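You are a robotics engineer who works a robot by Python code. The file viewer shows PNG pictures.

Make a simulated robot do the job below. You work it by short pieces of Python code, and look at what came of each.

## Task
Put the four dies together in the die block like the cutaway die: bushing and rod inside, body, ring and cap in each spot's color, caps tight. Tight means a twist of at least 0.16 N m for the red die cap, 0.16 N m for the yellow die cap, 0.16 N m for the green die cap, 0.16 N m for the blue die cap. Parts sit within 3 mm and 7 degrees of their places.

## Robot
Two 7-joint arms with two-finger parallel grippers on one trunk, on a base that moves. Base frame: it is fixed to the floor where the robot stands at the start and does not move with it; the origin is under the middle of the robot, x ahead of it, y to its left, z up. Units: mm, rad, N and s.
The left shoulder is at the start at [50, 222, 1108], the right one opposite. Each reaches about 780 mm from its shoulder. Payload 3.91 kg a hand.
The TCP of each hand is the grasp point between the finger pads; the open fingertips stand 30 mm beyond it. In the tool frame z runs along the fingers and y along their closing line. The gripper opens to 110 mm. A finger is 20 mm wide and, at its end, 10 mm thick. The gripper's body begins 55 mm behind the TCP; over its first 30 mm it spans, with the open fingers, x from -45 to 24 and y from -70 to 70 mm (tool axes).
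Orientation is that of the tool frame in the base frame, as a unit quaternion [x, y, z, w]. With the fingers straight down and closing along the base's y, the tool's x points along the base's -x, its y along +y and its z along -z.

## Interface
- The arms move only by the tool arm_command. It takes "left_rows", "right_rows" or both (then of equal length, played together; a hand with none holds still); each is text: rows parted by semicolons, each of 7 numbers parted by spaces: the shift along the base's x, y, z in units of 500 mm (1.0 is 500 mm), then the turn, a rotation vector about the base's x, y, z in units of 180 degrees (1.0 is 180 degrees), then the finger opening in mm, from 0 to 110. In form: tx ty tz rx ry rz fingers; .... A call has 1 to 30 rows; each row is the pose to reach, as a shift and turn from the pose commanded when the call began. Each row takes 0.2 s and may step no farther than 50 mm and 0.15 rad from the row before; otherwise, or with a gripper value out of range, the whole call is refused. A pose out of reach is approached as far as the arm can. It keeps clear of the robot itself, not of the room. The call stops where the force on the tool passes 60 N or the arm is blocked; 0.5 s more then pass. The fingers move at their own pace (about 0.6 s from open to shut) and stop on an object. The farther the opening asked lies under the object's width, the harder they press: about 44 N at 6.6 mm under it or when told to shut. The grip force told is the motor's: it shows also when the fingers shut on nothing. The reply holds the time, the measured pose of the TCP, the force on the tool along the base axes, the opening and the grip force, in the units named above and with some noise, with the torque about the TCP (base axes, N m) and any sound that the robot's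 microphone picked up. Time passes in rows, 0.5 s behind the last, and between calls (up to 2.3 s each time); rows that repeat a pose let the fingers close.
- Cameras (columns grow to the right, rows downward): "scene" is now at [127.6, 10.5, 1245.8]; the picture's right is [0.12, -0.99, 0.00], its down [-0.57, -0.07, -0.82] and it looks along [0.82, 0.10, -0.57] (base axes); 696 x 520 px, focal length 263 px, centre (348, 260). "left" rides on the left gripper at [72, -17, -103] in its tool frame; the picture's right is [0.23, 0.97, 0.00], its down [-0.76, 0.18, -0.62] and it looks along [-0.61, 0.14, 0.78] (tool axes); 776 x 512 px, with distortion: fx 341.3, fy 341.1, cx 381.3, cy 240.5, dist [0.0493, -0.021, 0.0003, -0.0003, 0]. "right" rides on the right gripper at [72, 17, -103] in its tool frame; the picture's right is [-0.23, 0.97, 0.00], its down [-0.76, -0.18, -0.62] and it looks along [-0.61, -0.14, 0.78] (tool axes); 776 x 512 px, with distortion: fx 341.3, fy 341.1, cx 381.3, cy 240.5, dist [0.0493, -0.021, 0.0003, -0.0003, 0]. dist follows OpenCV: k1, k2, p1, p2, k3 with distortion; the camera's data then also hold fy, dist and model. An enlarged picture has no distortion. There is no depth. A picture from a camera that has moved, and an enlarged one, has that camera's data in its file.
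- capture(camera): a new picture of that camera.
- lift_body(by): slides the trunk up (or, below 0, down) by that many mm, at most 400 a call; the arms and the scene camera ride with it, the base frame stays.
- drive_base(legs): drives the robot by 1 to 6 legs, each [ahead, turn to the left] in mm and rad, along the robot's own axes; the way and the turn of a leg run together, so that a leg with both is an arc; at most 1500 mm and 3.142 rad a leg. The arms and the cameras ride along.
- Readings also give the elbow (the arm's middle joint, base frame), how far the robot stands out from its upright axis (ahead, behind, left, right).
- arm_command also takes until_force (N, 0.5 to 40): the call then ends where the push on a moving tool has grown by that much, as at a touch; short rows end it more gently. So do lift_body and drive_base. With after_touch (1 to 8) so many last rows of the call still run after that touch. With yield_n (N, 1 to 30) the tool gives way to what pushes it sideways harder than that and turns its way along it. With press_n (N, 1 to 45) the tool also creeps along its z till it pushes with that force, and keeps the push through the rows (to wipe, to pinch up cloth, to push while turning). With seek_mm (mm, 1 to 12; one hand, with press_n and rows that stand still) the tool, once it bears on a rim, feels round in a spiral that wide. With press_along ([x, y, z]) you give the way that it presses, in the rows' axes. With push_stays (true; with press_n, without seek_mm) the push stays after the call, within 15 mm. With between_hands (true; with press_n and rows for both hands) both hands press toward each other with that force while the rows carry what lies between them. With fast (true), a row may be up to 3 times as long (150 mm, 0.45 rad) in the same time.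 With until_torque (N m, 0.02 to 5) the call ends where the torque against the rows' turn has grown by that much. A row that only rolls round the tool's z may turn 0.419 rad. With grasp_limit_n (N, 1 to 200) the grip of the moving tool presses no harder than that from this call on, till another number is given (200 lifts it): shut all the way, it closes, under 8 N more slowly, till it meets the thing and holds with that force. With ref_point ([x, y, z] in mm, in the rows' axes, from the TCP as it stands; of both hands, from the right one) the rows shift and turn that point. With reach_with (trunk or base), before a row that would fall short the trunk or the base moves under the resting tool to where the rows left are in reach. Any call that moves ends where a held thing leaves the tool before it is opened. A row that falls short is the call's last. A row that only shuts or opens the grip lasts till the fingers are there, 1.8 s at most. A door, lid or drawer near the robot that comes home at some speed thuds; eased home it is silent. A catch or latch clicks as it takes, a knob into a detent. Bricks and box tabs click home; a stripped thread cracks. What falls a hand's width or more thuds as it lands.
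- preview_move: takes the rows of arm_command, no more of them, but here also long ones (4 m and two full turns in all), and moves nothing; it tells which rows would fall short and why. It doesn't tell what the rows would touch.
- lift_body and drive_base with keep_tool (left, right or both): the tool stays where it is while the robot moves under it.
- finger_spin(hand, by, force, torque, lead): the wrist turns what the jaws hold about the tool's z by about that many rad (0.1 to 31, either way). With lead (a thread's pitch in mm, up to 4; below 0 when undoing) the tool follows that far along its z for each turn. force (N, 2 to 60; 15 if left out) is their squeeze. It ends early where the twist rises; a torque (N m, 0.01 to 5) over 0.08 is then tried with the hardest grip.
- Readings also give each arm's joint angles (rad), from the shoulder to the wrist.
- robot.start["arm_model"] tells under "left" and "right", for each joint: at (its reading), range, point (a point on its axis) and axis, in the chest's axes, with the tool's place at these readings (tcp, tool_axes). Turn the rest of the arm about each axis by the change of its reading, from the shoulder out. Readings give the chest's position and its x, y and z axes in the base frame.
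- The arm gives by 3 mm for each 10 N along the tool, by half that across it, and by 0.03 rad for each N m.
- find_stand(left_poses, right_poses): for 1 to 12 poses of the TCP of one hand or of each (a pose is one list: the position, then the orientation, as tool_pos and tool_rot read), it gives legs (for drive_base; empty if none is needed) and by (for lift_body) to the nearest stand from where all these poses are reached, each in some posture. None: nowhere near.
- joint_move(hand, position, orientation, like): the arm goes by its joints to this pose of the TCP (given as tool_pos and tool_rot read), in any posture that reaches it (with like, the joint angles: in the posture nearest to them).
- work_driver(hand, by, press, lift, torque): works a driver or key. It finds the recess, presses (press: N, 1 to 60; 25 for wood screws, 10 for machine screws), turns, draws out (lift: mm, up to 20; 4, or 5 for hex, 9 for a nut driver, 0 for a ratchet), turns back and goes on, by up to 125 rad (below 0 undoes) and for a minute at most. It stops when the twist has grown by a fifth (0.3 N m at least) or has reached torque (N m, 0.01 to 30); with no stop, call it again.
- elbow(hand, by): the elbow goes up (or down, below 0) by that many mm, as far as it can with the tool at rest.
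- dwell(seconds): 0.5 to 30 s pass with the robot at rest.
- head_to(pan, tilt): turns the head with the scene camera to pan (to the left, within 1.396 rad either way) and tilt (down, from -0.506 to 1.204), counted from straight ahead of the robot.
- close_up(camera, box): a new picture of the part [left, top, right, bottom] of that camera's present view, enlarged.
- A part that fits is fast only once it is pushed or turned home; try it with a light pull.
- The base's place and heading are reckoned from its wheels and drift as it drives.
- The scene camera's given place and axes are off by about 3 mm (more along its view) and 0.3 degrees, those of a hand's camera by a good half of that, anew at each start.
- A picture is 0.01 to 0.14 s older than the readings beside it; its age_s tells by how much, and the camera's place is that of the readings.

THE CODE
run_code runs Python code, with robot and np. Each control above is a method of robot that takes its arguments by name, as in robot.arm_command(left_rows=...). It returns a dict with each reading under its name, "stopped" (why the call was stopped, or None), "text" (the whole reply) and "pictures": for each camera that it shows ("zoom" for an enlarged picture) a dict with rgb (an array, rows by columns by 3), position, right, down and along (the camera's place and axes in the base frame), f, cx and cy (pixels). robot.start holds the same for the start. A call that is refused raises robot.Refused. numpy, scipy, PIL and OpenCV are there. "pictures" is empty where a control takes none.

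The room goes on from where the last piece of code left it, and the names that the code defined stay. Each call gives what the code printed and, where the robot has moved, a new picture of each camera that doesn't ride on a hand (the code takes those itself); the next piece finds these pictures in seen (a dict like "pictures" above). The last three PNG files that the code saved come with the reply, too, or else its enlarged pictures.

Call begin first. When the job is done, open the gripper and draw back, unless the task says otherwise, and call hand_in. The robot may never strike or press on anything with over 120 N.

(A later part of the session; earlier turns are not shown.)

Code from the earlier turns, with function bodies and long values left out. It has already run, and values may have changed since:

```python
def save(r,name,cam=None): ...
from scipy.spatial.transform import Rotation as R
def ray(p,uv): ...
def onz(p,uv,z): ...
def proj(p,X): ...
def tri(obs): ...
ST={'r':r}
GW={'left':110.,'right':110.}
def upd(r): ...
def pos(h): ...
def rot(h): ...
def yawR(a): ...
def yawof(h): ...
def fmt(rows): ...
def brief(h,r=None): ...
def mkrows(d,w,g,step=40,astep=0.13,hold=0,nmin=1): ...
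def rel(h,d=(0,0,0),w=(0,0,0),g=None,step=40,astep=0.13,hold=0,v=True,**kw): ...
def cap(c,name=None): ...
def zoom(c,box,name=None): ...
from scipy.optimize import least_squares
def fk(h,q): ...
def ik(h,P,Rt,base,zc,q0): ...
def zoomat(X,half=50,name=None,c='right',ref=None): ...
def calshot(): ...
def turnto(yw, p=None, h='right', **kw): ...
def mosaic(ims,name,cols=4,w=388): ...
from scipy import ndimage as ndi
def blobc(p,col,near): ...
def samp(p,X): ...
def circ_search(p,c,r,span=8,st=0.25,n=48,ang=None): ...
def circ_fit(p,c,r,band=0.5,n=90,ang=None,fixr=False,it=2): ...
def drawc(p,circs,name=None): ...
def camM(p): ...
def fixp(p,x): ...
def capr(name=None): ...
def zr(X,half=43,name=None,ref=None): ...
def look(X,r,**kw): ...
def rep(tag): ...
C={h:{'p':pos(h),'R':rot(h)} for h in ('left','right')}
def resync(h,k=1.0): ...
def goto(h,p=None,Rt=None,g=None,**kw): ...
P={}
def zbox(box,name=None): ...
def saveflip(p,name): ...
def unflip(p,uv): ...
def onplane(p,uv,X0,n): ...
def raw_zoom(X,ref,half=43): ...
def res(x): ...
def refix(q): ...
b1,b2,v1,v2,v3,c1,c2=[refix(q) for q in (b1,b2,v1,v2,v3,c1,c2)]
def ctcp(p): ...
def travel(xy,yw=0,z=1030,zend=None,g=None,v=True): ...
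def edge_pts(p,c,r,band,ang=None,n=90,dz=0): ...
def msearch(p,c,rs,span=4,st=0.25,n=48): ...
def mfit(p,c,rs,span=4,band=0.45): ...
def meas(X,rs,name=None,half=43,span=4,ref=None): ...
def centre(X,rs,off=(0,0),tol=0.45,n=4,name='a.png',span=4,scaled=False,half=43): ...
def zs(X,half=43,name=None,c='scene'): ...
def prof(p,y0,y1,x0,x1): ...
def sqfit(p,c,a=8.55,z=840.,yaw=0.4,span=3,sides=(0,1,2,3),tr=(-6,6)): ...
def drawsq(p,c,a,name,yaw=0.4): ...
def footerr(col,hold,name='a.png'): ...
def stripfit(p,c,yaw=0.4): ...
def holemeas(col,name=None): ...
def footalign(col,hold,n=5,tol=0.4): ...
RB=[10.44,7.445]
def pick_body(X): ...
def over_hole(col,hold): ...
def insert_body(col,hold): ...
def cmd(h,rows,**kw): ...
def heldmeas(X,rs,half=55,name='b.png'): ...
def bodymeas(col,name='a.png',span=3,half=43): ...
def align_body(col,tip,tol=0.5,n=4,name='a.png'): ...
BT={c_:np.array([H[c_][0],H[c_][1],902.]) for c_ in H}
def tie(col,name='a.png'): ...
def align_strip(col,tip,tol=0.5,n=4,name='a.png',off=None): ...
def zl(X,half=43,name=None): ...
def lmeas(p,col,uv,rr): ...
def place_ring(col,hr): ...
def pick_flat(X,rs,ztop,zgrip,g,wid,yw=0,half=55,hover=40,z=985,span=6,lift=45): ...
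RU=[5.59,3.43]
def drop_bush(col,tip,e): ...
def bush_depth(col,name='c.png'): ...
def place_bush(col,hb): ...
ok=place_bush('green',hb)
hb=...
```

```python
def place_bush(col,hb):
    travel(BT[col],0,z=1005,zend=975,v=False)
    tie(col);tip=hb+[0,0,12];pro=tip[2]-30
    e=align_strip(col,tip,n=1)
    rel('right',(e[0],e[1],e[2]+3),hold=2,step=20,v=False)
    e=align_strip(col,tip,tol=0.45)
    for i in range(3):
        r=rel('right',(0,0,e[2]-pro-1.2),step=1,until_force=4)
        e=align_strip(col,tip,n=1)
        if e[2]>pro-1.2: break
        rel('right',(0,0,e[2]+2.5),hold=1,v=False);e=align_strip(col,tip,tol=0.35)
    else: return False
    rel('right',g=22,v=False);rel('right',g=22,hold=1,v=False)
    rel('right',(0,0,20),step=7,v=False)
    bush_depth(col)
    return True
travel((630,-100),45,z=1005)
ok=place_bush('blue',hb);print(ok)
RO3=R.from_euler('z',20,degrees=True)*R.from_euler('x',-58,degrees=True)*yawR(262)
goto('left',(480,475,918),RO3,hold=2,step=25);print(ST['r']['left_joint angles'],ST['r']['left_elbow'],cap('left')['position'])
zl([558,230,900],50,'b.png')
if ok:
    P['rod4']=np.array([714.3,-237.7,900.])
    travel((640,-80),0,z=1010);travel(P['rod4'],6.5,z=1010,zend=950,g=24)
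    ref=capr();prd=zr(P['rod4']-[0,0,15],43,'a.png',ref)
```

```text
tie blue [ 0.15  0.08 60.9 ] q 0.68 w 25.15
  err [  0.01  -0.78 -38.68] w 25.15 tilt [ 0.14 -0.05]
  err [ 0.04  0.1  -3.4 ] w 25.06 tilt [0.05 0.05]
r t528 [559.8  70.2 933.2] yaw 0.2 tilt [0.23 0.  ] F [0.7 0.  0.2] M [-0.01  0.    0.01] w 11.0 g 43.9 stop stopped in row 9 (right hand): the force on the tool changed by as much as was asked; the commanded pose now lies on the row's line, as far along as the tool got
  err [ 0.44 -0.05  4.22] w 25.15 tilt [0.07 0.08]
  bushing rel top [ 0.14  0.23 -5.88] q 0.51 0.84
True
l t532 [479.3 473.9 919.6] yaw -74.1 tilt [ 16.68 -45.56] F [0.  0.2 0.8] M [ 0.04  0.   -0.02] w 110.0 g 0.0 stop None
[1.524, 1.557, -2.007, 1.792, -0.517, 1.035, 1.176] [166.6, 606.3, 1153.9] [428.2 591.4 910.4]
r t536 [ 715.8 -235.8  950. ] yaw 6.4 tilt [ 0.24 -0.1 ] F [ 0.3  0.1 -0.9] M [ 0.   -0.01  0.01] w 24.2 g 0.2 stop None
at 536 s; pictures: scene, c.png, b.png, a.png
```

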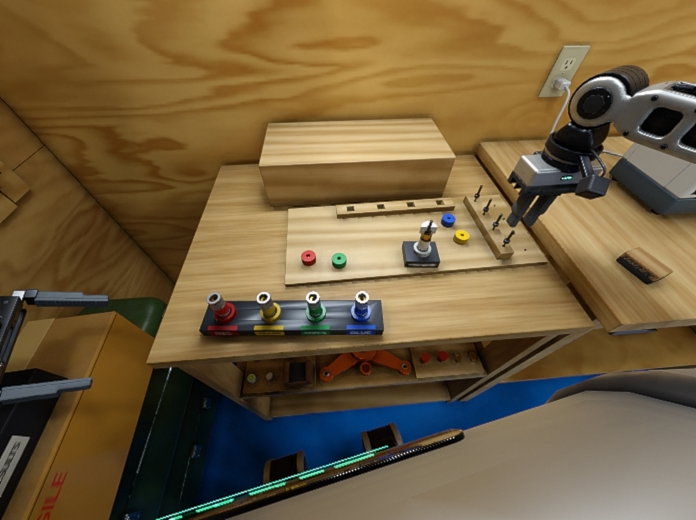

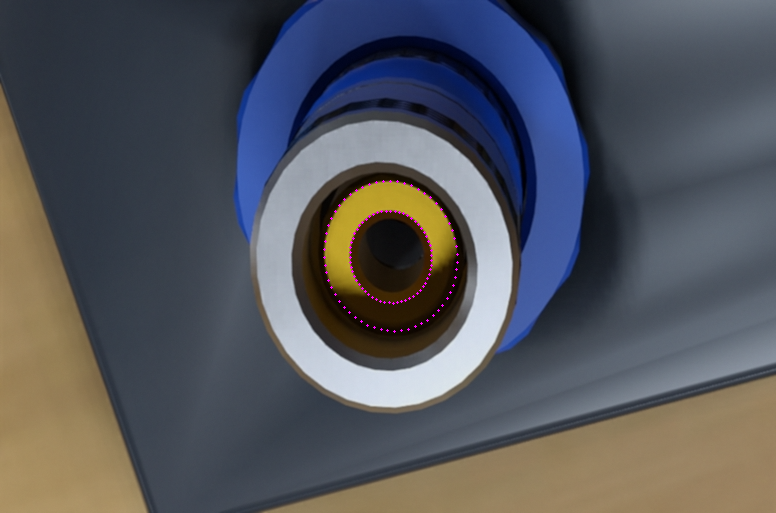

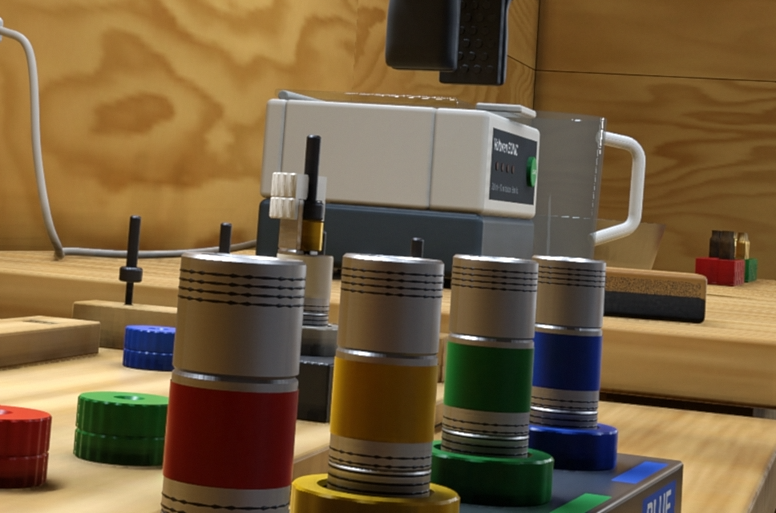

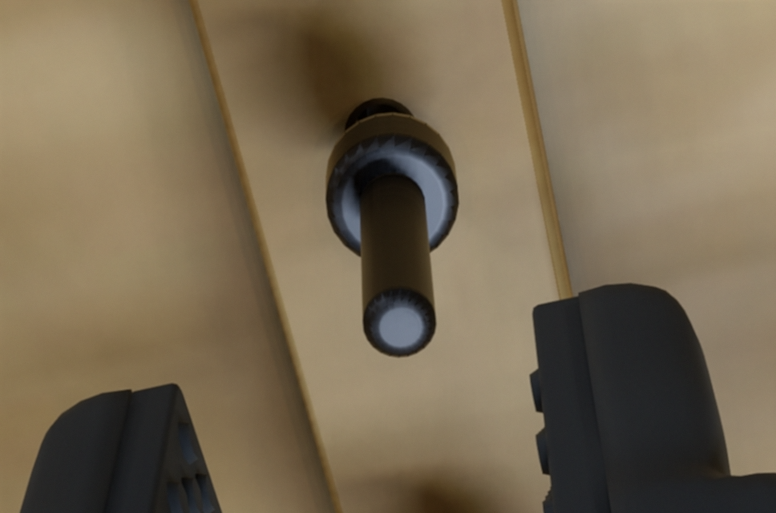

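```python
def rodfit(p,X,name=None):
    o=np.array(p['position']);X=np.array(X,float);a0=np.degrees(np.arctan2(X[1]-o[1],X[0]-o[0]))
    c,_=circ_search(p,[X[0],X[1],899.5],3.0,span=4,ang=(a0-100,a0+100))
    ft=circ_fit(p,c,3.0,band=0.35,ang=(a0-100,a0+100))
    c=np.array([ft[0][0],ft[0][1],873.3]);best=None
    th=np.r_[np.linspace(a0-110,a0-45,20),np.linspace(a0+45,a0+110,20)]
    e=np.stack([np.cos(np.radians(th)),np.sin(np.radians(th)),0*th],1)
    g=np.arange(-3,3.01,0.2);gx,gy=np.meshgrid(g,g,indexing='ij');Cc=np.stack([c[0]+gx,c[1]+gy,0*gx+c[2]],-1)[:,:,None,:]
    a,_=samp(p,Cc+e*6.3);b,_=samp(p,Cc+e*5.7);sc=np.sqrt(np.clip((a-b)[...,0],0,None)).mean(-1);i,j=np.unravel_index(sc.argmax(),sc.shape);c=c+[g[i],g[j],0]
    Q=np.vstack([edge_pts(p,c,6,0.4,ang=(a0-105,a0-45),n=30),edge_pts(p,c,6,0.4,ang=(a0+45,a0+105),n=30)])
    s=least_squares(lambda x:np.linalg.norm(Q[:,:2]-x[:2],axis=1)-x[2],[c[0],c[1],6],loss='cauchy',f_scale=0.05)
    fc=(np.array([s.x[0],s.x[1],873.3]),s.x[2])
    if name: drawc(p,[(ft[0],ft[1]),fc],name)
    return ft,fc
f1=rodfit(prd,P['rod4'],'a.png');print(f1,ctcp(prd))
goto('right',None,yawR(96.5),hold=2);ref=capr();prd2=zr(P['rod4']-[0,0,15],43,None,ref)
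f2=rodfit(prd2,P['rod4'],'b.png');print(f2,ctcp(prd2))
goto('right',None,yawR(186.5),hold=2);ref=capr();prd3=zr(P['rod4']-[0,0,15],43,None,ref)
f3=rodfit(prd3,P['rod4'],'c.png');print(f3,ctcp(prd3))
for k in (0,1): print(tri([(pp,proj(pp,f[k][0])[0]) for pp,f in ((prd,f1),(prd2,f2),(prd3,f3))]))
```

```text
((array([ 713.63, -236.62,  899.5 ]), np.float64(2.9588691313522135), 1.0), (array([ 713.99, -237.52,  873.3 ]), np.float64(6.042205210290174))) [ 714.02 -237.52  950.25]
r t539 [ 714.8 -236.6  948.9] yaw 96.5 tilt [-0.15 -0.17] F [ 0.   0.3 -0.1] M [-0.03  0.01 -0.01] w 24.2 g 0.0 stop None
((array([ 713.25, -236.08,  899.5 ]), np.float64(2.95818920477693), 1.0), (array([ 713.77, -237.07,  873.3 ]), np.float64(6.033312050162671))) [ 715.14 -237.83  949.87]
r t542 [ 714.6 -236.6  948.9] yaw -173.5 tilt [-0.12  0.11] F [0.6 0.1 0. ] M [ 0.   -0.01  0.05] w 24.2 g 0.1 stop None
((array([ 713.1 , -237.63,  899.5 ]), np.float64(2.967754010637824), 1.0), (array([ 713.6 , -238.58,  873.3 ]), np.float64(6.035285524757842))) [ 715.22 -239.03  949.87]
(array([ 713.3 , -236.95,  900.36]), [0.37, 0.43, 0.77])
(array([ 713.77, -237.86,  874.12]), [0.38, 0.43, 0.78])
at 542 s; pictures: scene, a.png, b.png, c.png
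```

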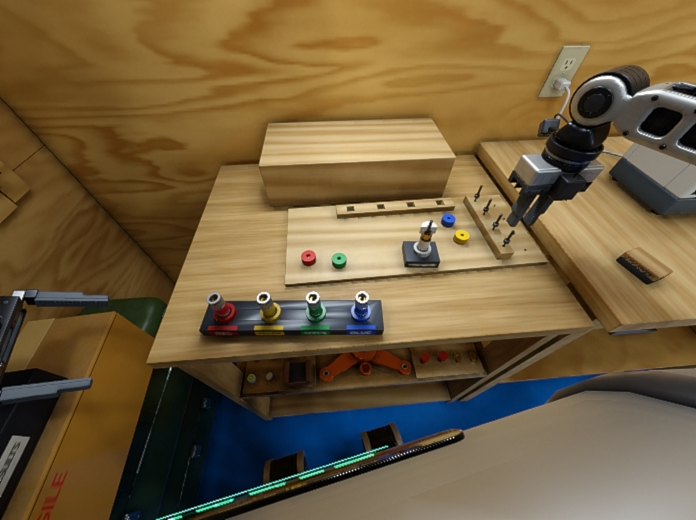

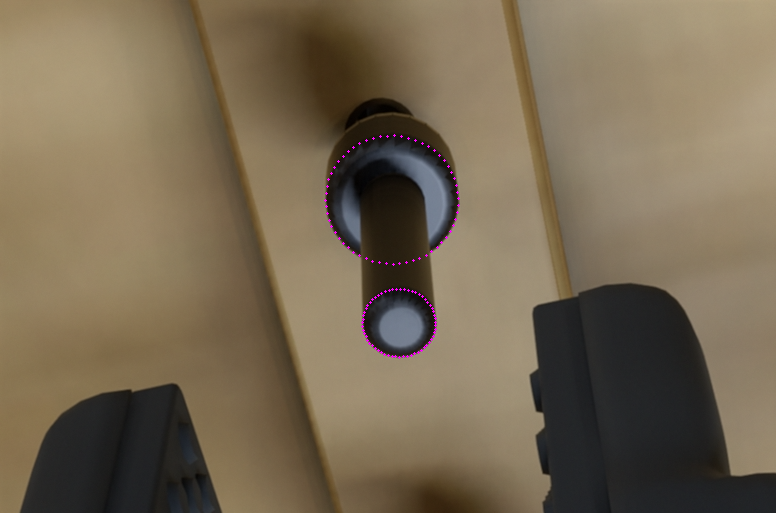

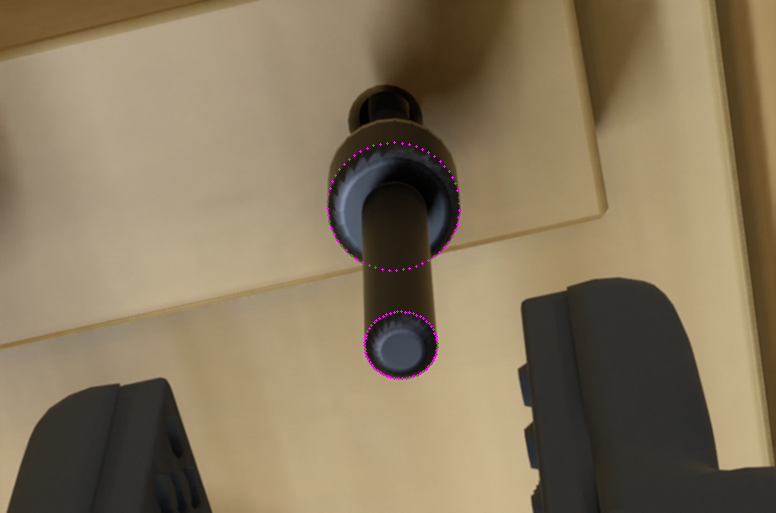

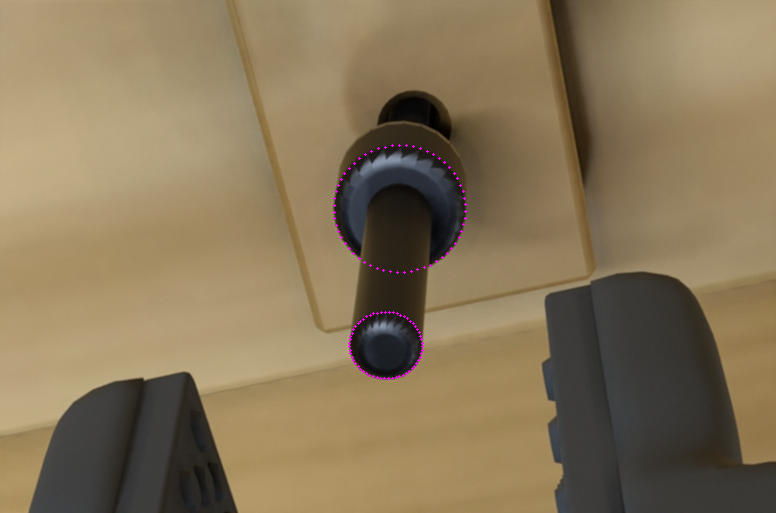

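```python
def pick_rod(X):
    X=np.array(X,float)
    goto('right',(X[0],X[1],950),yawR(6.5),g=22,hold=2,v=False)
    ref=capr();p=zr(X-[0,0,15],43,None,ref);ft,fc=rodfit(p,X,'a.png');lean=(ft[0]-fc[0])[:2]/26.2
    print('top',ft,'collar',fc,'lean deg',np.degrees(lean));assert ft[2]>0.6 and abs(fc[1]-6.03)<0.2
    yw=np.degrees(np.arctan2(-lean[0],lean[1])) if np.linalg.norm(lean)>0.008 else 6.5
    while yw<-45: yw+=180
    while yw>135: yw-=180
    print('yaw',yw)
    goto('right',None,yawR(yw),hold=2,v=False)
    for zz in (950,932):
      for i in range(2):
        ref=capr();p=zr(X-[0,0,15],43,None,ref);ft,fc=rodfit(p,ft[0],'a.png');lean=(ft[0]-fc[0])[:2]/26.2
        tgt=fc[0][:2]-lean*12;e=tgt-ctcp(p)[:2];print('  e',e,'lean',np.degrees(lean),round(fc[1],2),ft[2])
        if np.abs(e).max()<0.6 or i==1: break
        rel('right',(e[0],e[1],0),hold=2,v=False)
      if zz==950: rel('right',(e[0],e[1],932-C['right']['p'][2]),hold=2,step=10,v=False)
    r=rel('right',(0,0,908.5-C['right']['p'][2]),step=5,hold=1,until_force=4);assert not r['stopped']
    zr(X-[0,0,20],43,'a.png')
    rel('right',g=0,v=False);r=rel('right',g=0,hold=1);assert 2<r['right_gripper_width']<7
    r=rel('right',(0,0,36),step=4,until_force=6);assert not r['stopped']
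    rel('right',(0,0,85),hold=1)
    return yw
yw=pick_rod([713.5,-237.3,900])
zr(C['right']['p']-[0,0,50],43,'b.png')
travel((640,-60),0,z=1030);travel(BT['red'],0,z=1030,zend=985)
lz=zl(BT['red']+[0,0,28],50,'c.png')
```

```text
top (array([ 713.61, -235.63,  899.5 ]), np.float64(2.977250363569101), 1.0) collar (array([ 714.2 , -236.58,  873.3 ]), np.float64(6.05926977000177)) lean deg [-1.29  2.06]
yaw 31.940904133545203
  e [-1.46 -0.33] lean [-1.25  2.07] 6.06 1.0
  e [ 0.47 -0.36] lean [-1.21  2.04] 6.04 1.0
  e [ 0.09 -0.19] lean [-1.37  1.95] 6.06 1.0
r t546 [ 712.7 -237.3  909.2] yaw -153.3 tilt [-0.11 -0.03] F [-0.2 -0.2 -0.3] M [ 0.    0.03 -0.02] w 21.4 g 0.1 stop None
r t548 [ 713.7 -236.6  908.9] yaw -153.3 tilt [ 0.03 -0.11] F [ 1.2 -2.2  0.8] M [-0.15 -0.05 -0.02] w 4.3 g 43.6 stop None
r t550 [ 713.7 -235.6  945.3] yaw -153.3 tilt [-0.05  0.22] F [-0.1  0.   0.7] M [0.   0.   0.05] w 4.3 g 43.6 stop None
r t551 [ 713.2 -237.1 1030.6] yaw -153.3 tilt [-0.16  0.2 ] F [-0.2 -0.1 -0.9] M [0.   0.   0.01] w 4.3 g 44.3 stop None
r t560 [556.5 308.8 984.3] yaw 22.6 tilt [0.11 0.02] F [ 1.  -0.2 -0.2] M [-0.02  0.   -0.04] w 4.3 g 43.7 stop None
at 560 s; pictures: scene, a.png, b.png, c.png
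```

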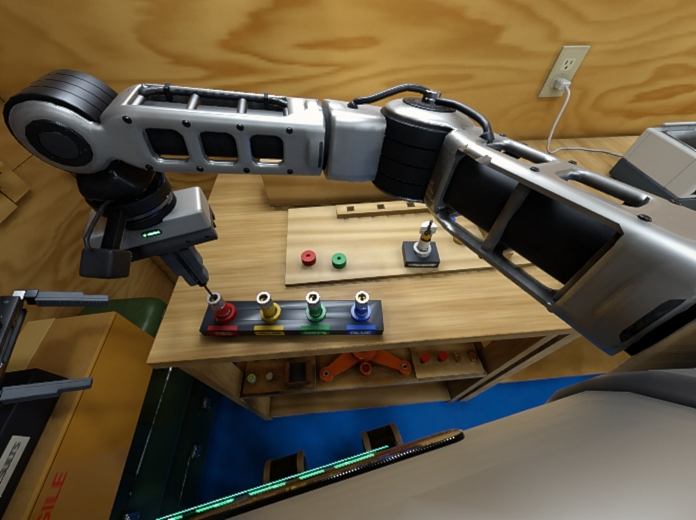

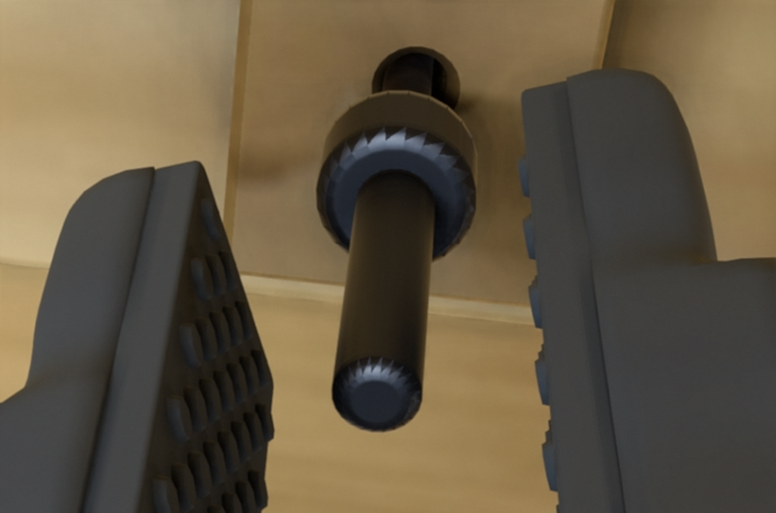

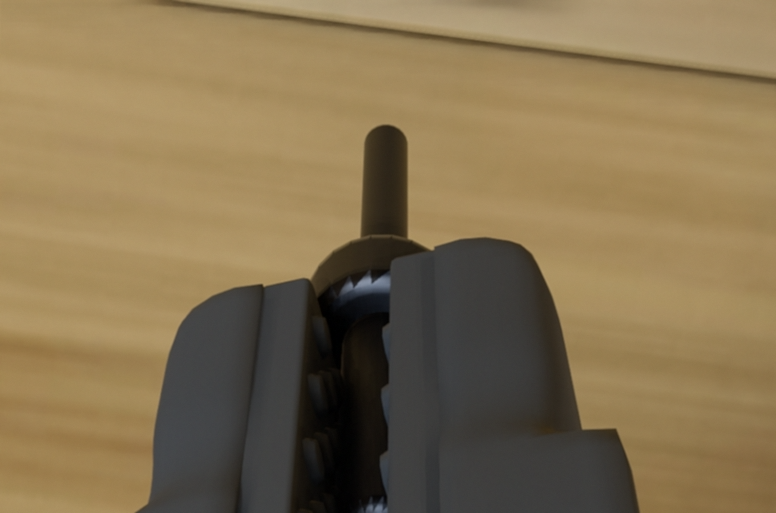

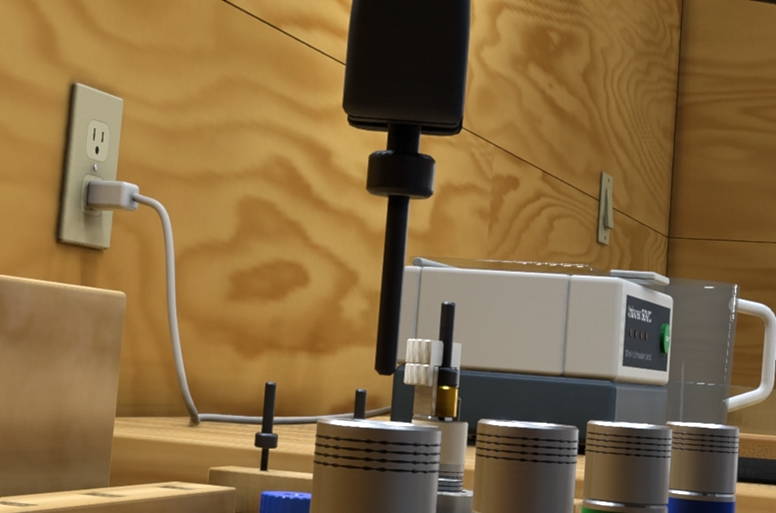

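```python
def cmd(h,rows,**kw):
    r=upd(robot.arm_command(**{h+'_rows':fmt(rows)},**kw)); GW[h]=rows[-1][2]
    c=C[h];c['p']=c['p']+rows[-1][0];c['R']=R.from_rotvec(rows[-1][1])*c['R']
    off=np.linalg.norm(pos(h)-c['p']);ao=np.degrees((rot(h)*c['R'].inv()).magnitude())
    if not r['stopped'] and 'press_n' not in kw and (off>5 or ao>1.5): print('OFF',h,round(off,1),round(ao,1))
    if r['stopped'] or 'press_n' in kw or 'yield_n' in kw or off>5 or ao>1.5: resync(h)
    elif np.linalg.norm(rows[-1][0])>3: resync(h,0.6 if off>2.3 else 0.2)
    for l in r['text'].split('\n'):
        k=l.split(':')[0]
        if 'reach' in l or (k not in r and not l.startswith('stop') and 'joints allow' not in l): print('NOTE',l)
    return r
print(list(ST['r'].keys())[-8:])
resync('right')
def lside(p,col,z,r0,c0=0,span=3,dz=1.5):
    cc=np.array([BT[col][0],BT[col][1],0.]);o=np.array(p['position']);dn=(cc-o)*[1,1,0];dn/=np.linalg.norm(dn);sd=np.cross(dn,[0,0,1])
    t=np.arange(-r0-span-1,r0+span+1,0.03)+c0;zs_=z+np.linspace(-dz,dz,13)
    X=cc+t[None,:,None]*sd+zs_[:,None,None]*np.array([0,0,1.])
    v,_=samp(p,X);g=np.linalg.norm(ndi.gaussian_filter1d(np.log(v+20).mean(0),4,axis=0,order=1,mode='nearest'),axis=-1)
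    best=None
    for w in np.arange(2*r0-0.4,2*r0+0.41,0.03):
        k=int(round(w/0.03));sc=np.sqrt(g[:-k]*g[k:]);i=sc.argmax()
        if best is None or sc[i]>best[0]: best=(sc[i],(t[i]+t[i+k])/2,w)
    return round(best[1],2),round(best[2],2),sd
for z,r0 in ((897,11),(914,2),(925,2),(938,2),(946,6),(952.5,3)): print(z,lside(lz,'red',z,r0))
print(lmeas(lz,'red',(385,375),0),lmeas(lz,'red',(400,194),0),lmeas(lz,'red',(402,154),0),lmeas(lz,'red',(403,127),0),lmeas(lz,'red',(378,423),0))
goto('right',(BT['red'][0],BT['red'][1],985),yawR(0),hold=2)
ref=capr();pp=zr(C['right']['p']-[0,0,70],43,'a.png',ref)
lz=zl(BT['red']+[0,0,28],50,'c.png')
for z,r0 in ((897,11),(914,2),(925,2),(938,2),(946,6),(952.5,3)): print(z,lside(lz,'red',z,r0))
```

```text
['trunk travel left (down, up)', 'robot x, y, heading', 'stands out', 'chest position', 'chest axes', 'head pan, tilt', 'stops so far', 'pictures']
897 (np.float64(1.21), np.float64(21.81), array([-0.91, -0.42,  0.  ]))
914 (np.float64(1.41), np.float64(3.6), array([-0.91, -0.42,  0.  ]))
925 (np.float64(1.41), np.float64(3.6), array([-0.91, -0.42,  0.  ]))
938 (np.float64(1.44), np.float64(3.6), array([-0.91, -0.42,  0.  ]))
946 (np.float64(1.44), np.float64(11.6), array([-0.91, -0.42,  0.  ]))
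952.5 (np.float64(1.48), np.float64(5.6), array([-0.91, -0.42,  0.  ]))
[  1.55 908.67] [  1.75 940.78] [  1.56 947.96] [  1.37 952.82] [  0.97 900.24]
r t561 [557.7 310.3 984.2] yaw 0.3 tilt [0.11 0.  ] F [-0.3 -0.9 -0.3] M [-0.02  0.    0.01] w 4.3 g 44.5 stop None
897 (np.float64(1.26), np.float64(21.84), array([-0.91, -0.42,  0.  ]))
914 (np.float64(0.0), np.float64(3.6), array([-0.91, -0.42,  0.  ]))
925 (np.float64(0.0), np.float64(3.6), array([-0.91, -0.42,  0.  ]))
938 (np.float64(0.03), np.float64(3.6), array([-0.91, -0.42,  0.  ]))
946 (np.float64(-0.03), np.float64(11.6), array([-0.91, -0.42,  0.  ]))
952.5 (np.float64(0.1), np.float64(5.6), array([-0.91, -0.42,  0.  ]))
at 561 s; pictures: scene, a.png, c.png
```

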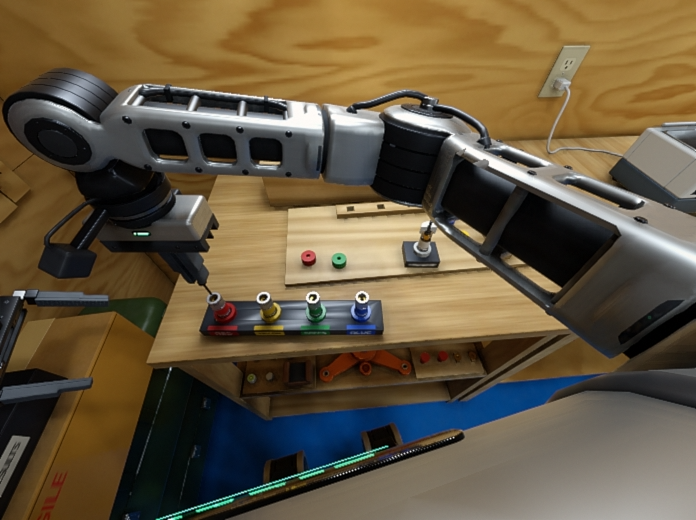

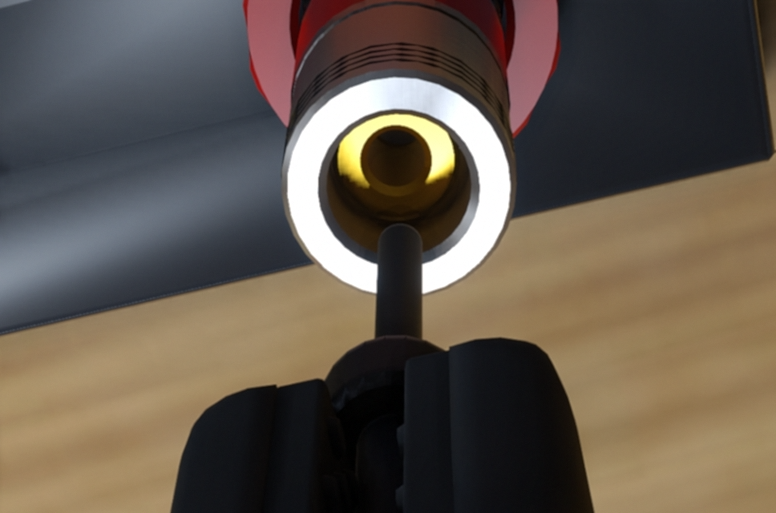

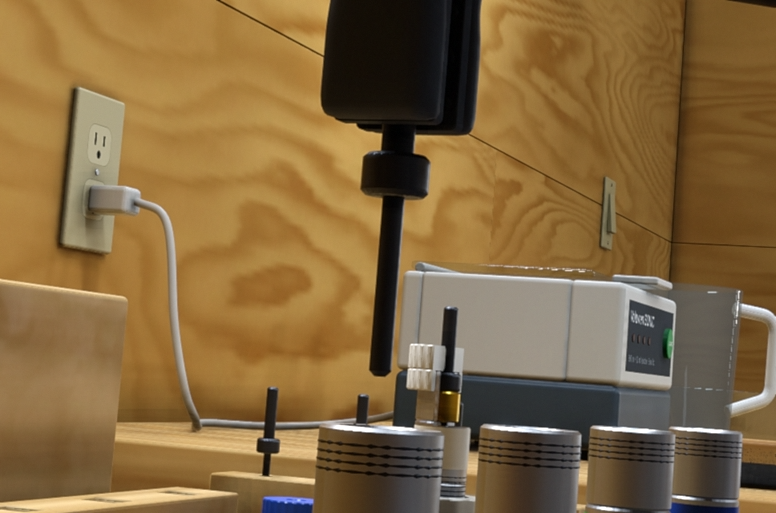

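```python
def rod_err(col):
    lz=zl(BT[col]+[0,0,20],50,'c.png');zt=C['right']['p'][2]-75
    a=lside(lz,col,897,10.9);b=lside(lz,col,max(zt+5,907),1.8,c0=a[0])
    ref=capr();pp=zr(BT[col]+[0,0,5],43,'a.png',ref);m=meas(BT[col],RB,None,span=2.5,ref=ref)
    bb=lside(pp,col,zt+12,1.95,span=3);sd=bb[2];top=ctcp(m['p'])+m['ds']
    a2=(top-BT[col])@sd
    e=np.linalg.solve(np.array([a[2][:2],sd[:2]]),[a[0]-b[0],a2-bb[0]])
    print('  left',a[:2],b[:2],'right',round(a2,2),bb[:2],'q %.2f'%m['q'],'e',e,'dz %.1f'%m['ds'][2])
    return e,m['ds'][2]
def insert_rod(col):
    for i in range(4):
        e,dz=rod_err(col);assert np.abs(e).max()<4
        if np.abs(e).max()<0.6 or i==3: break
        rel('right',(e[0],e[1],0),hold=2,v=False)
    z0=C['right']['p'][2];ztop=z0+dz
    r=rel('right',(e[0]*.5,e[1]*.5,-(z0-ztop-75)-14),step=1.5,until_force=3)
    if not r['stopped']: r=rel('right',(0,0,-29),step=1.5,until_force=4)
    hm=holemeas(col);h=(hm['t']-hm['cs'])[2]-61.2;print('TCP over body top %.1f'%h)
    zl(BT[col]+[0,0,10],43,'c.png')
    return h
h=insert_rod('red')
```

```text
left (np.float64(1.24), np.float64(21.85)) (np.float64(-0.01), np.float64(3.44)) right -0.71 (np.float64(-0.91), np.float64(3.77)) q 0.59 e [-1.45  0.17] dz -83.7
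  left (np.float64(1.19), np.float64(21.82)) (np.float64(1.44), np.float64(3.5)) right 0.1 (np.float64(0.35), np.float64(3.89)) q 0.64 e [0.18 0.21] dz -84.6
r t565 [556.1 311.1 961.6] yaw 0.3 tilt [0.11 0.  ] F [ 0.8 -0.6 -0.4] M [ 0.   -0.02 -0.03] w 4.3 g 43.6 stop None
r t570 [557.3 311.5 937.4] yaw 0.3 tilt [0.11 0.  ] F [ 0.5 -0.1  0.5] M [-0.01  0.03  0.  ] w 4.3 g 43.8 stop stopped in row 20 (right hand): the force on the tool changed by as much as was asked; the commanded pose now lies on the row's line, as far along as the tool got
TCP over body top 34.4
at 570 s; pictures: scene, a.png, c.png
```

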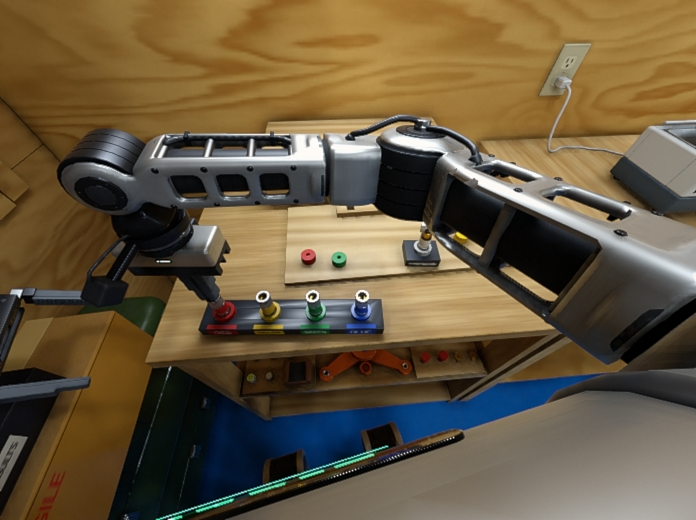

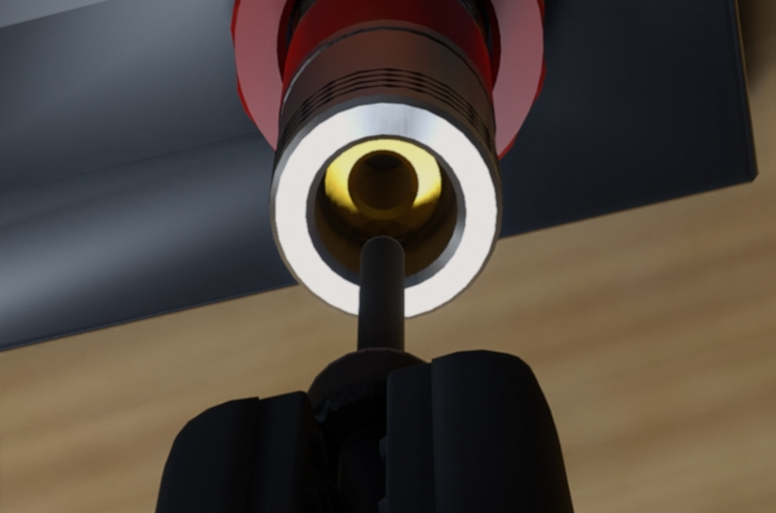

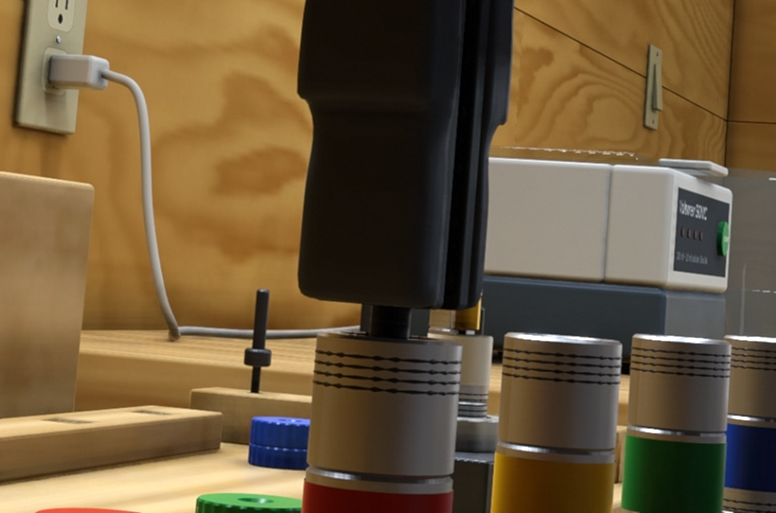

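```python
def finish_rod(col):
    r=cmd('right',[((0,0,0),(0,0,0),0)]*4,press_n=4);brief('right')
    rel('right',g=18,v=False);rel('right',g=18,hold=1,v=False);resync('right')
    rel('right',(0,0,35),step=8,v=False);rel('right',(0,0,30),hold=1)
    zl([558,230,905],50,'b.png')
finish_rod('red')
zr(BT['red']+[0,0,10],43,'c.png')
X=P['rod3'].copy();X[2]=900;X[:2]+=(-0.5,0.5)
travel((640,-60),0,z=1010);travel(X,6.5,z=1010)
yw=pick_rod(X)
```

```text
r t570 [557.2 311.5 937.4] yaw 0.3 tilt [0.23 0.12] F [0.2 0.1 3.9] M [-0.03  0.02  0.01] w 4.3 g 44.1 stop None
r t574 [ 557.   310.5 1000.1] yaw 0.3 tilt [0.11 0.  ] F [-0.3  0.3  0.8] M [-0.02  0.   -0.02] w 18.5 g 0.0 stop None
top (array([ 763.19, -230.6 ,  899.5 ]), np.float64(2.930863632334057), 1.0) collar (array([ 763.64, -231.54,  873.3 ]), np.float64(6.0048106819791975)) lean deg [-0.99  2.04]
yaw 25.839838833493115
  e [ 0.19 -0.87] lean [-0.78  2.21] 6.05 1.0
  e [-0.04  0.02] lean [-0.64  2.14] 6.04 1.0
  e [0.2  0.19] lean [-0.65  2.18] 6.06 1.0
r t583 [ 764.8 -232.1  909.5] yaw 25.5 tilt [-0.11 -0.03] F [ 0.6 -0.1  0.9] M [ 0.03 -0.02 -0.04] w 22.5 g 0.0 stop None
r t584 [ 764.8 -232.3  909.5] yaw 25.5 tilt [0. 0.] F [ 0.9 -0.9  0.2] M [-0.05 -0.01 -0.03] w 4.3 g 44.3 stop None
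r t586 [ 764.2 -231.1  944.6] yaw 25.5 tilt [-0.11 -0.03] F [ 0.6  0.  -0.5] M [0.01 0.01 0.02] w 4.3 g 43.7 stop None
r t588 [ 764.3 -231.8 1029.7] yaw 25.5 tilt [-0.11 -0.03] F [ 0.2 -0.4 -0.5] M [ 0.01 -0.01  0.01] w 4.3 g 43.9 stop None
at 588 s; pictures: scene, b.png, c.png, a.png
```

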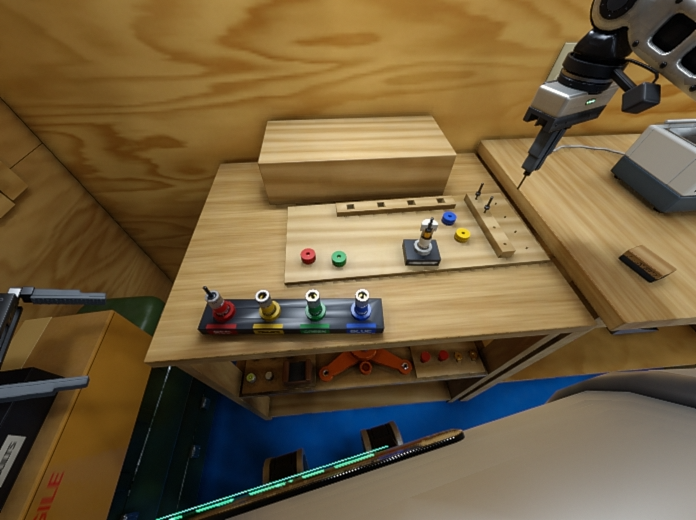

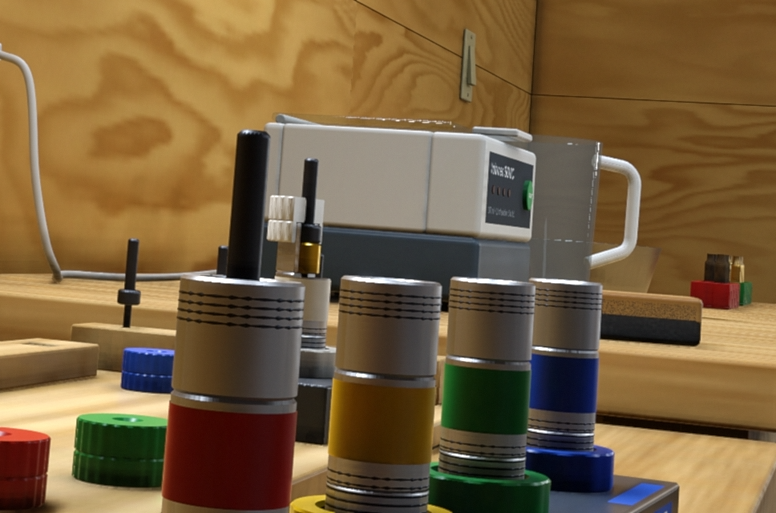

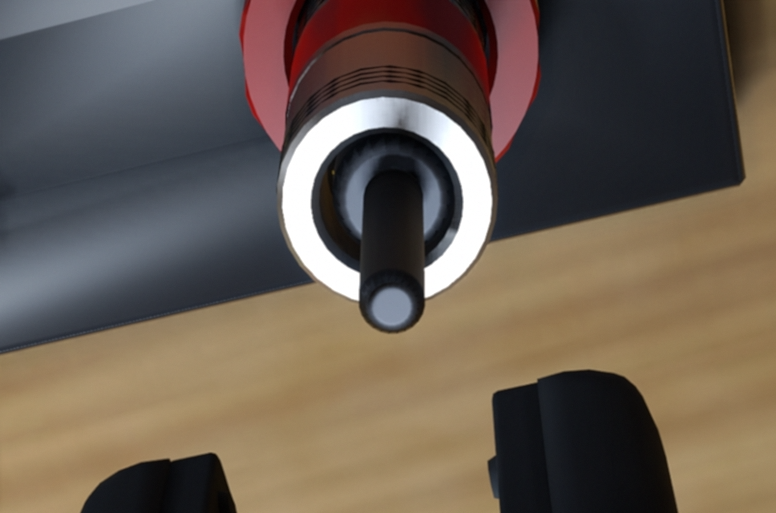

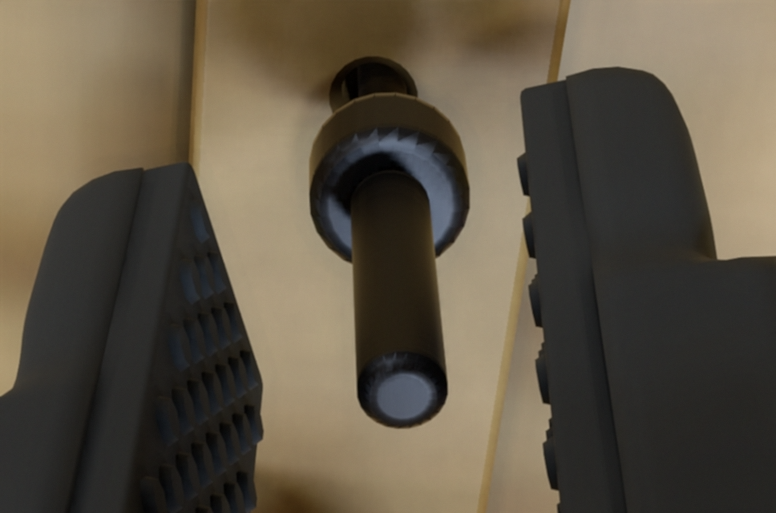

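```python
def do_rod(col):
    travel((630,-90),0,z=1030);travel(BT[col],0,z=1030,zend=985,v=False)
    h=insert_rod(col)
    if h<36.5: finish_rod(col);return True
    return False
ok=do_rod('yellow');print(ok)
if ok:
    X=P['rod2'].copy();X[2]=900;X[:2]+=(-0.5,1)
    travel((640,-60),0,z=1010);travel(X,6.5,z=1010)
    yw=pick_rod(X)
```

```text
left (np.float64(1.4), np.float64(22.18)) (np.float64(1.09), np.float64(3.41)) right 0.25 (np.float64(0.13), np.float64(3.8)) q 0.73 e [-0.31 -0.04] dz -82.2
r t596 [559.2 230.8 962.4] yaw -0.0 tilt [0.11 0.  ] F [ 0.3 -0.2 -0.2] M [ 0.    0.02 -0.04] w 4.3 g 43.6 stop None
r t600 [557.  229.9 936.1] yaw -0.0 tilt [0. 0.] F [-0.4 -0.7  0.3] M [0.01 0.   0.01] w 4.3 g 43.8 stop stopped in row 20 (right hand): the force on the tool changed by as much as was asked; the commanded pose now lies on the row's line, as far along as the tool got
TCP over body top 34.2
r t601 [557.  229.9 936. ] yaw -0.0 tilt [0.11 0.  ] F [-1.2 -1.4  4.5] M [-0.02  0.02  0.01] w 4.3 g 43.8 stop None
r t605 [557.9 229.4 999.9] yaw -0.0 tilt [0.11 0.  ] F [-0.2 -0.5  0.1] M [-0.02  0.   -0.01] w 18.3 g 0.1 stop None
True
top (array([ 811.23, -224.55,  899.5 ]), np.float64(2.937824975241712), 1.0) collar (array([ 811.66, -225.47,  873.3 ]), np.float64(6.007736670352901)) lean deg [-0.93  2.02]
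yaw 24.658741147071783
  e [-1.58 -0.03] lean [-0.96  2.02] 5.98 1.0
  e [1.27 0.14] lean [-0.76  2.09] 6.03 1.0
  e [-0.16 -0.95] lean [-0.74  2.16] 6.02 1.0
  e [-0.42  0.03] lean [-0.95  2.05] 5.98 1.0
r t615 [ 814.  -225.7  909.2] yaw 24.6 tilt [-0.2  -0.16] F [ 0.7  0.5 -0.4] M [0.01 0.01 0.  ] w 22.3 g 0.0 stop None
r t616 [ 814.  -225.7  909.3] yaw 24.6 tilt [-0.06 -0.25] F [-0.3  0.   0.1] M [-0.03  0.    0.  ] w 4.1 g 44.1 stop None
r t618 [ 813.2 -226.3  946.2] yaw 24.6 tilt [-0.2  -0.16] F [ 0.6  0.7 -0.7] M [-0.01  0.   -0.01] w 4.1 g 43.8 stop None
r t619 [ 811.3 -228.4 1030.8] yaw 24.6 tilt [-0.2  -0.16] F [ 0.   1.  -0.4] M [-0.03  0.    0.  ] w 4.1 g 44.2 stop None
at 619 s; pictures: scene, c.png, b.png, a.png
```

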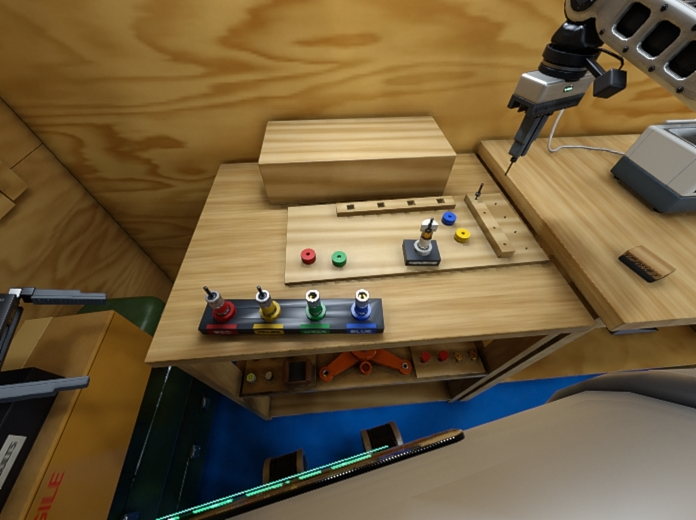

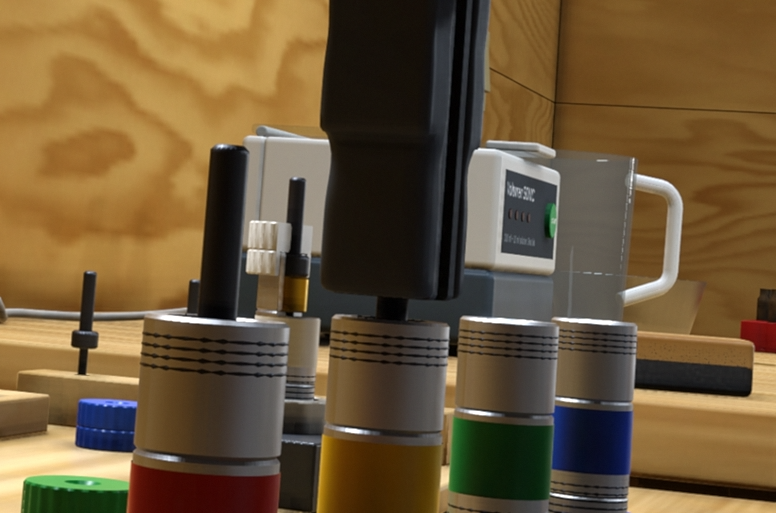

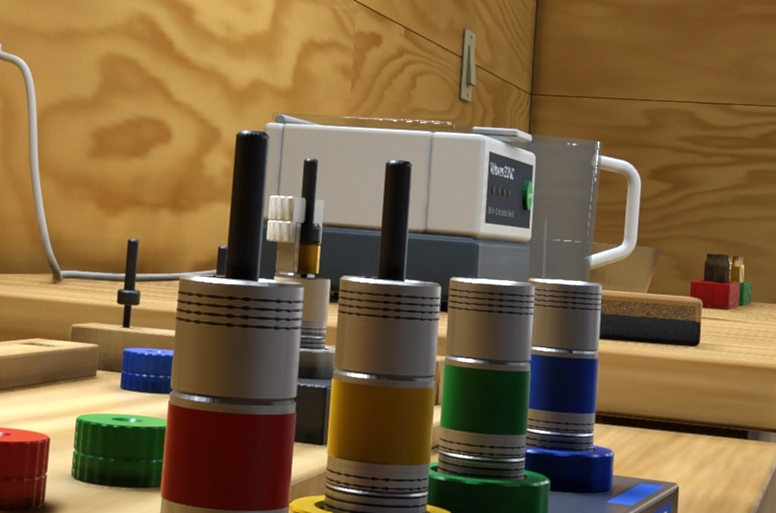

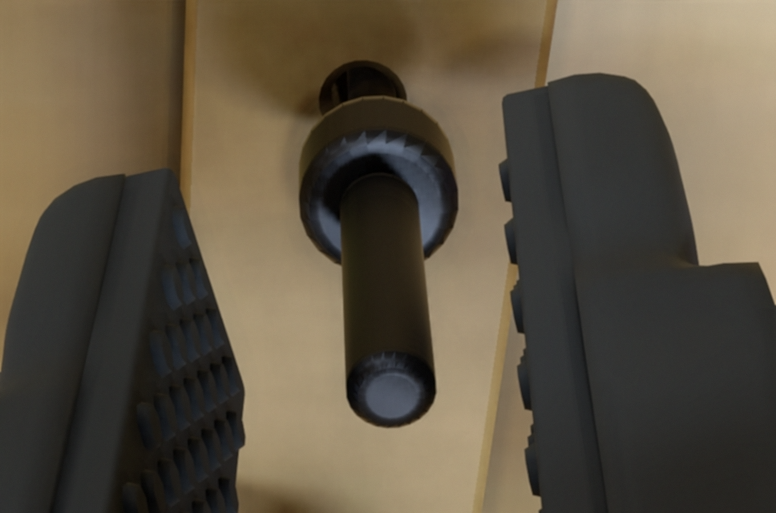

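```python
ok=do_rod('green');print(ok)
if ok:
    X=P['rod1'].copy();X[2]=900;X[:2]+=(-1,1)
    travel((640,-60),0,z=1010);travel(X,6.5,z=1010)
    yw=pick_rod(X)
```

```text
left (np.float64(1.79), np.float64(22.18)) (np.float64(1.05), np.float64(3.38)) right 0.27 (np.float64(0.26), np.float64(3.83)) q 0.68 e [-0.83  0.21] dz -83.2
  left (np.float64(1.76), np.float64(22.18)) (np.float64(1.26), np.float64(3.32)) right 0.19 (np.float64(0.47), np.float64(3.83)) q 0.67 e [-0.66  0.45] dz -83.1
  left (np.float64(1.73), np.float64(22.18)) (np.float64(1.92), np.float64(3.26)) right 0.82 (np.float64(0.46), np.float64(3.86)) q 0.77 e [ 0.33 -0.45] dz -83.0
r t628 [557.9 149.6 962.8] yaw -0.1 tilt [ 0.11 -0.  ] F [ 0.3 -0.9  0.1] M [ 0.01  0.03 -0.04] w 4.1 g 44.2 stop None
r t633 [557.8 150.3 937.8] yaw -0.1 tilt [ 0.11 -0.  ] F [-0.9  0.2  1.4] M [-0.03  0.01 -0.03] w 4.1 g 43.9 stop stopped in row 20 (right hand): the force on the tool changed by as much as was asked; the commanded pose now lies on the row's line, as far along as the tool got
TCP over body top 35.5
r t634 [557.7 150.3 937.7] yaw -0.1 tilt [ 0.11 -0.  ] F [ 0.7 -1.4  2.1] M [0.   0.01 0.02] w 4.1 g 44.0 stop None
r t637 [ 559.3  149.1 1001.8] yaw -0.1 tilt [ 0.11 -0.  ] F [ 0.1 -0.9  0.3] M [-0.01  0.04 -0.04] w 18.3 g 0.0 stop None
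True
top (array([ 861.57, -220.66,  899.5 ]), np.float64(2.936871679764989), 1.0) collar (array([ 861.95, -221.61,  873.3 ]), np.float64(6.006852883391336)) lean deg [-0.84  2.09]
yaw 22.00245931715836
  e [ 0.45 -1.33] lean [-0.74  2.08] 6.07 1.0
  e [-0.06 -0.43] lean [-0.91  2.08] 6.02 1.0
  e [0.22 0.56] lean [-0.64  2.09] 6.06 1.0
r t646 [ 862.9 -220.5  908.7] yaw 22.0 tilt [ 0.04 -0.22] F [ 0.  -0.2 -0.4] M [ 0.    0.   -0.01] w 22.2 g 0.1 stop None
r t647 [ 862.9 -220.5  908.6] yaw 22.0 tilt [ 0.04 -0.22] F [-0.4 -0.4 -0.1] M [-0.03 -0.02  0.  ] w 4.4 g 43.9 stop None
r t649 [ 862.6 -220.4  944.5] yaw 22.0 tilt [ 0.04 -0.22] F [ 0.5 -0.1 -0.7] M [-0.03  0.04 -0.05] w 4.4 g 43.5 stop None
r t650 [ 864.2 -220.5 1030.8] yaw 22.0 tilt [ 0.04 -0.22] F [-0.6  0.  -1.4] M [ 0.01  0.02 -0.01] w 4.4 g 44.2 stop None
at 651 s; pictures: scene, c.png, b.png, a.png
```

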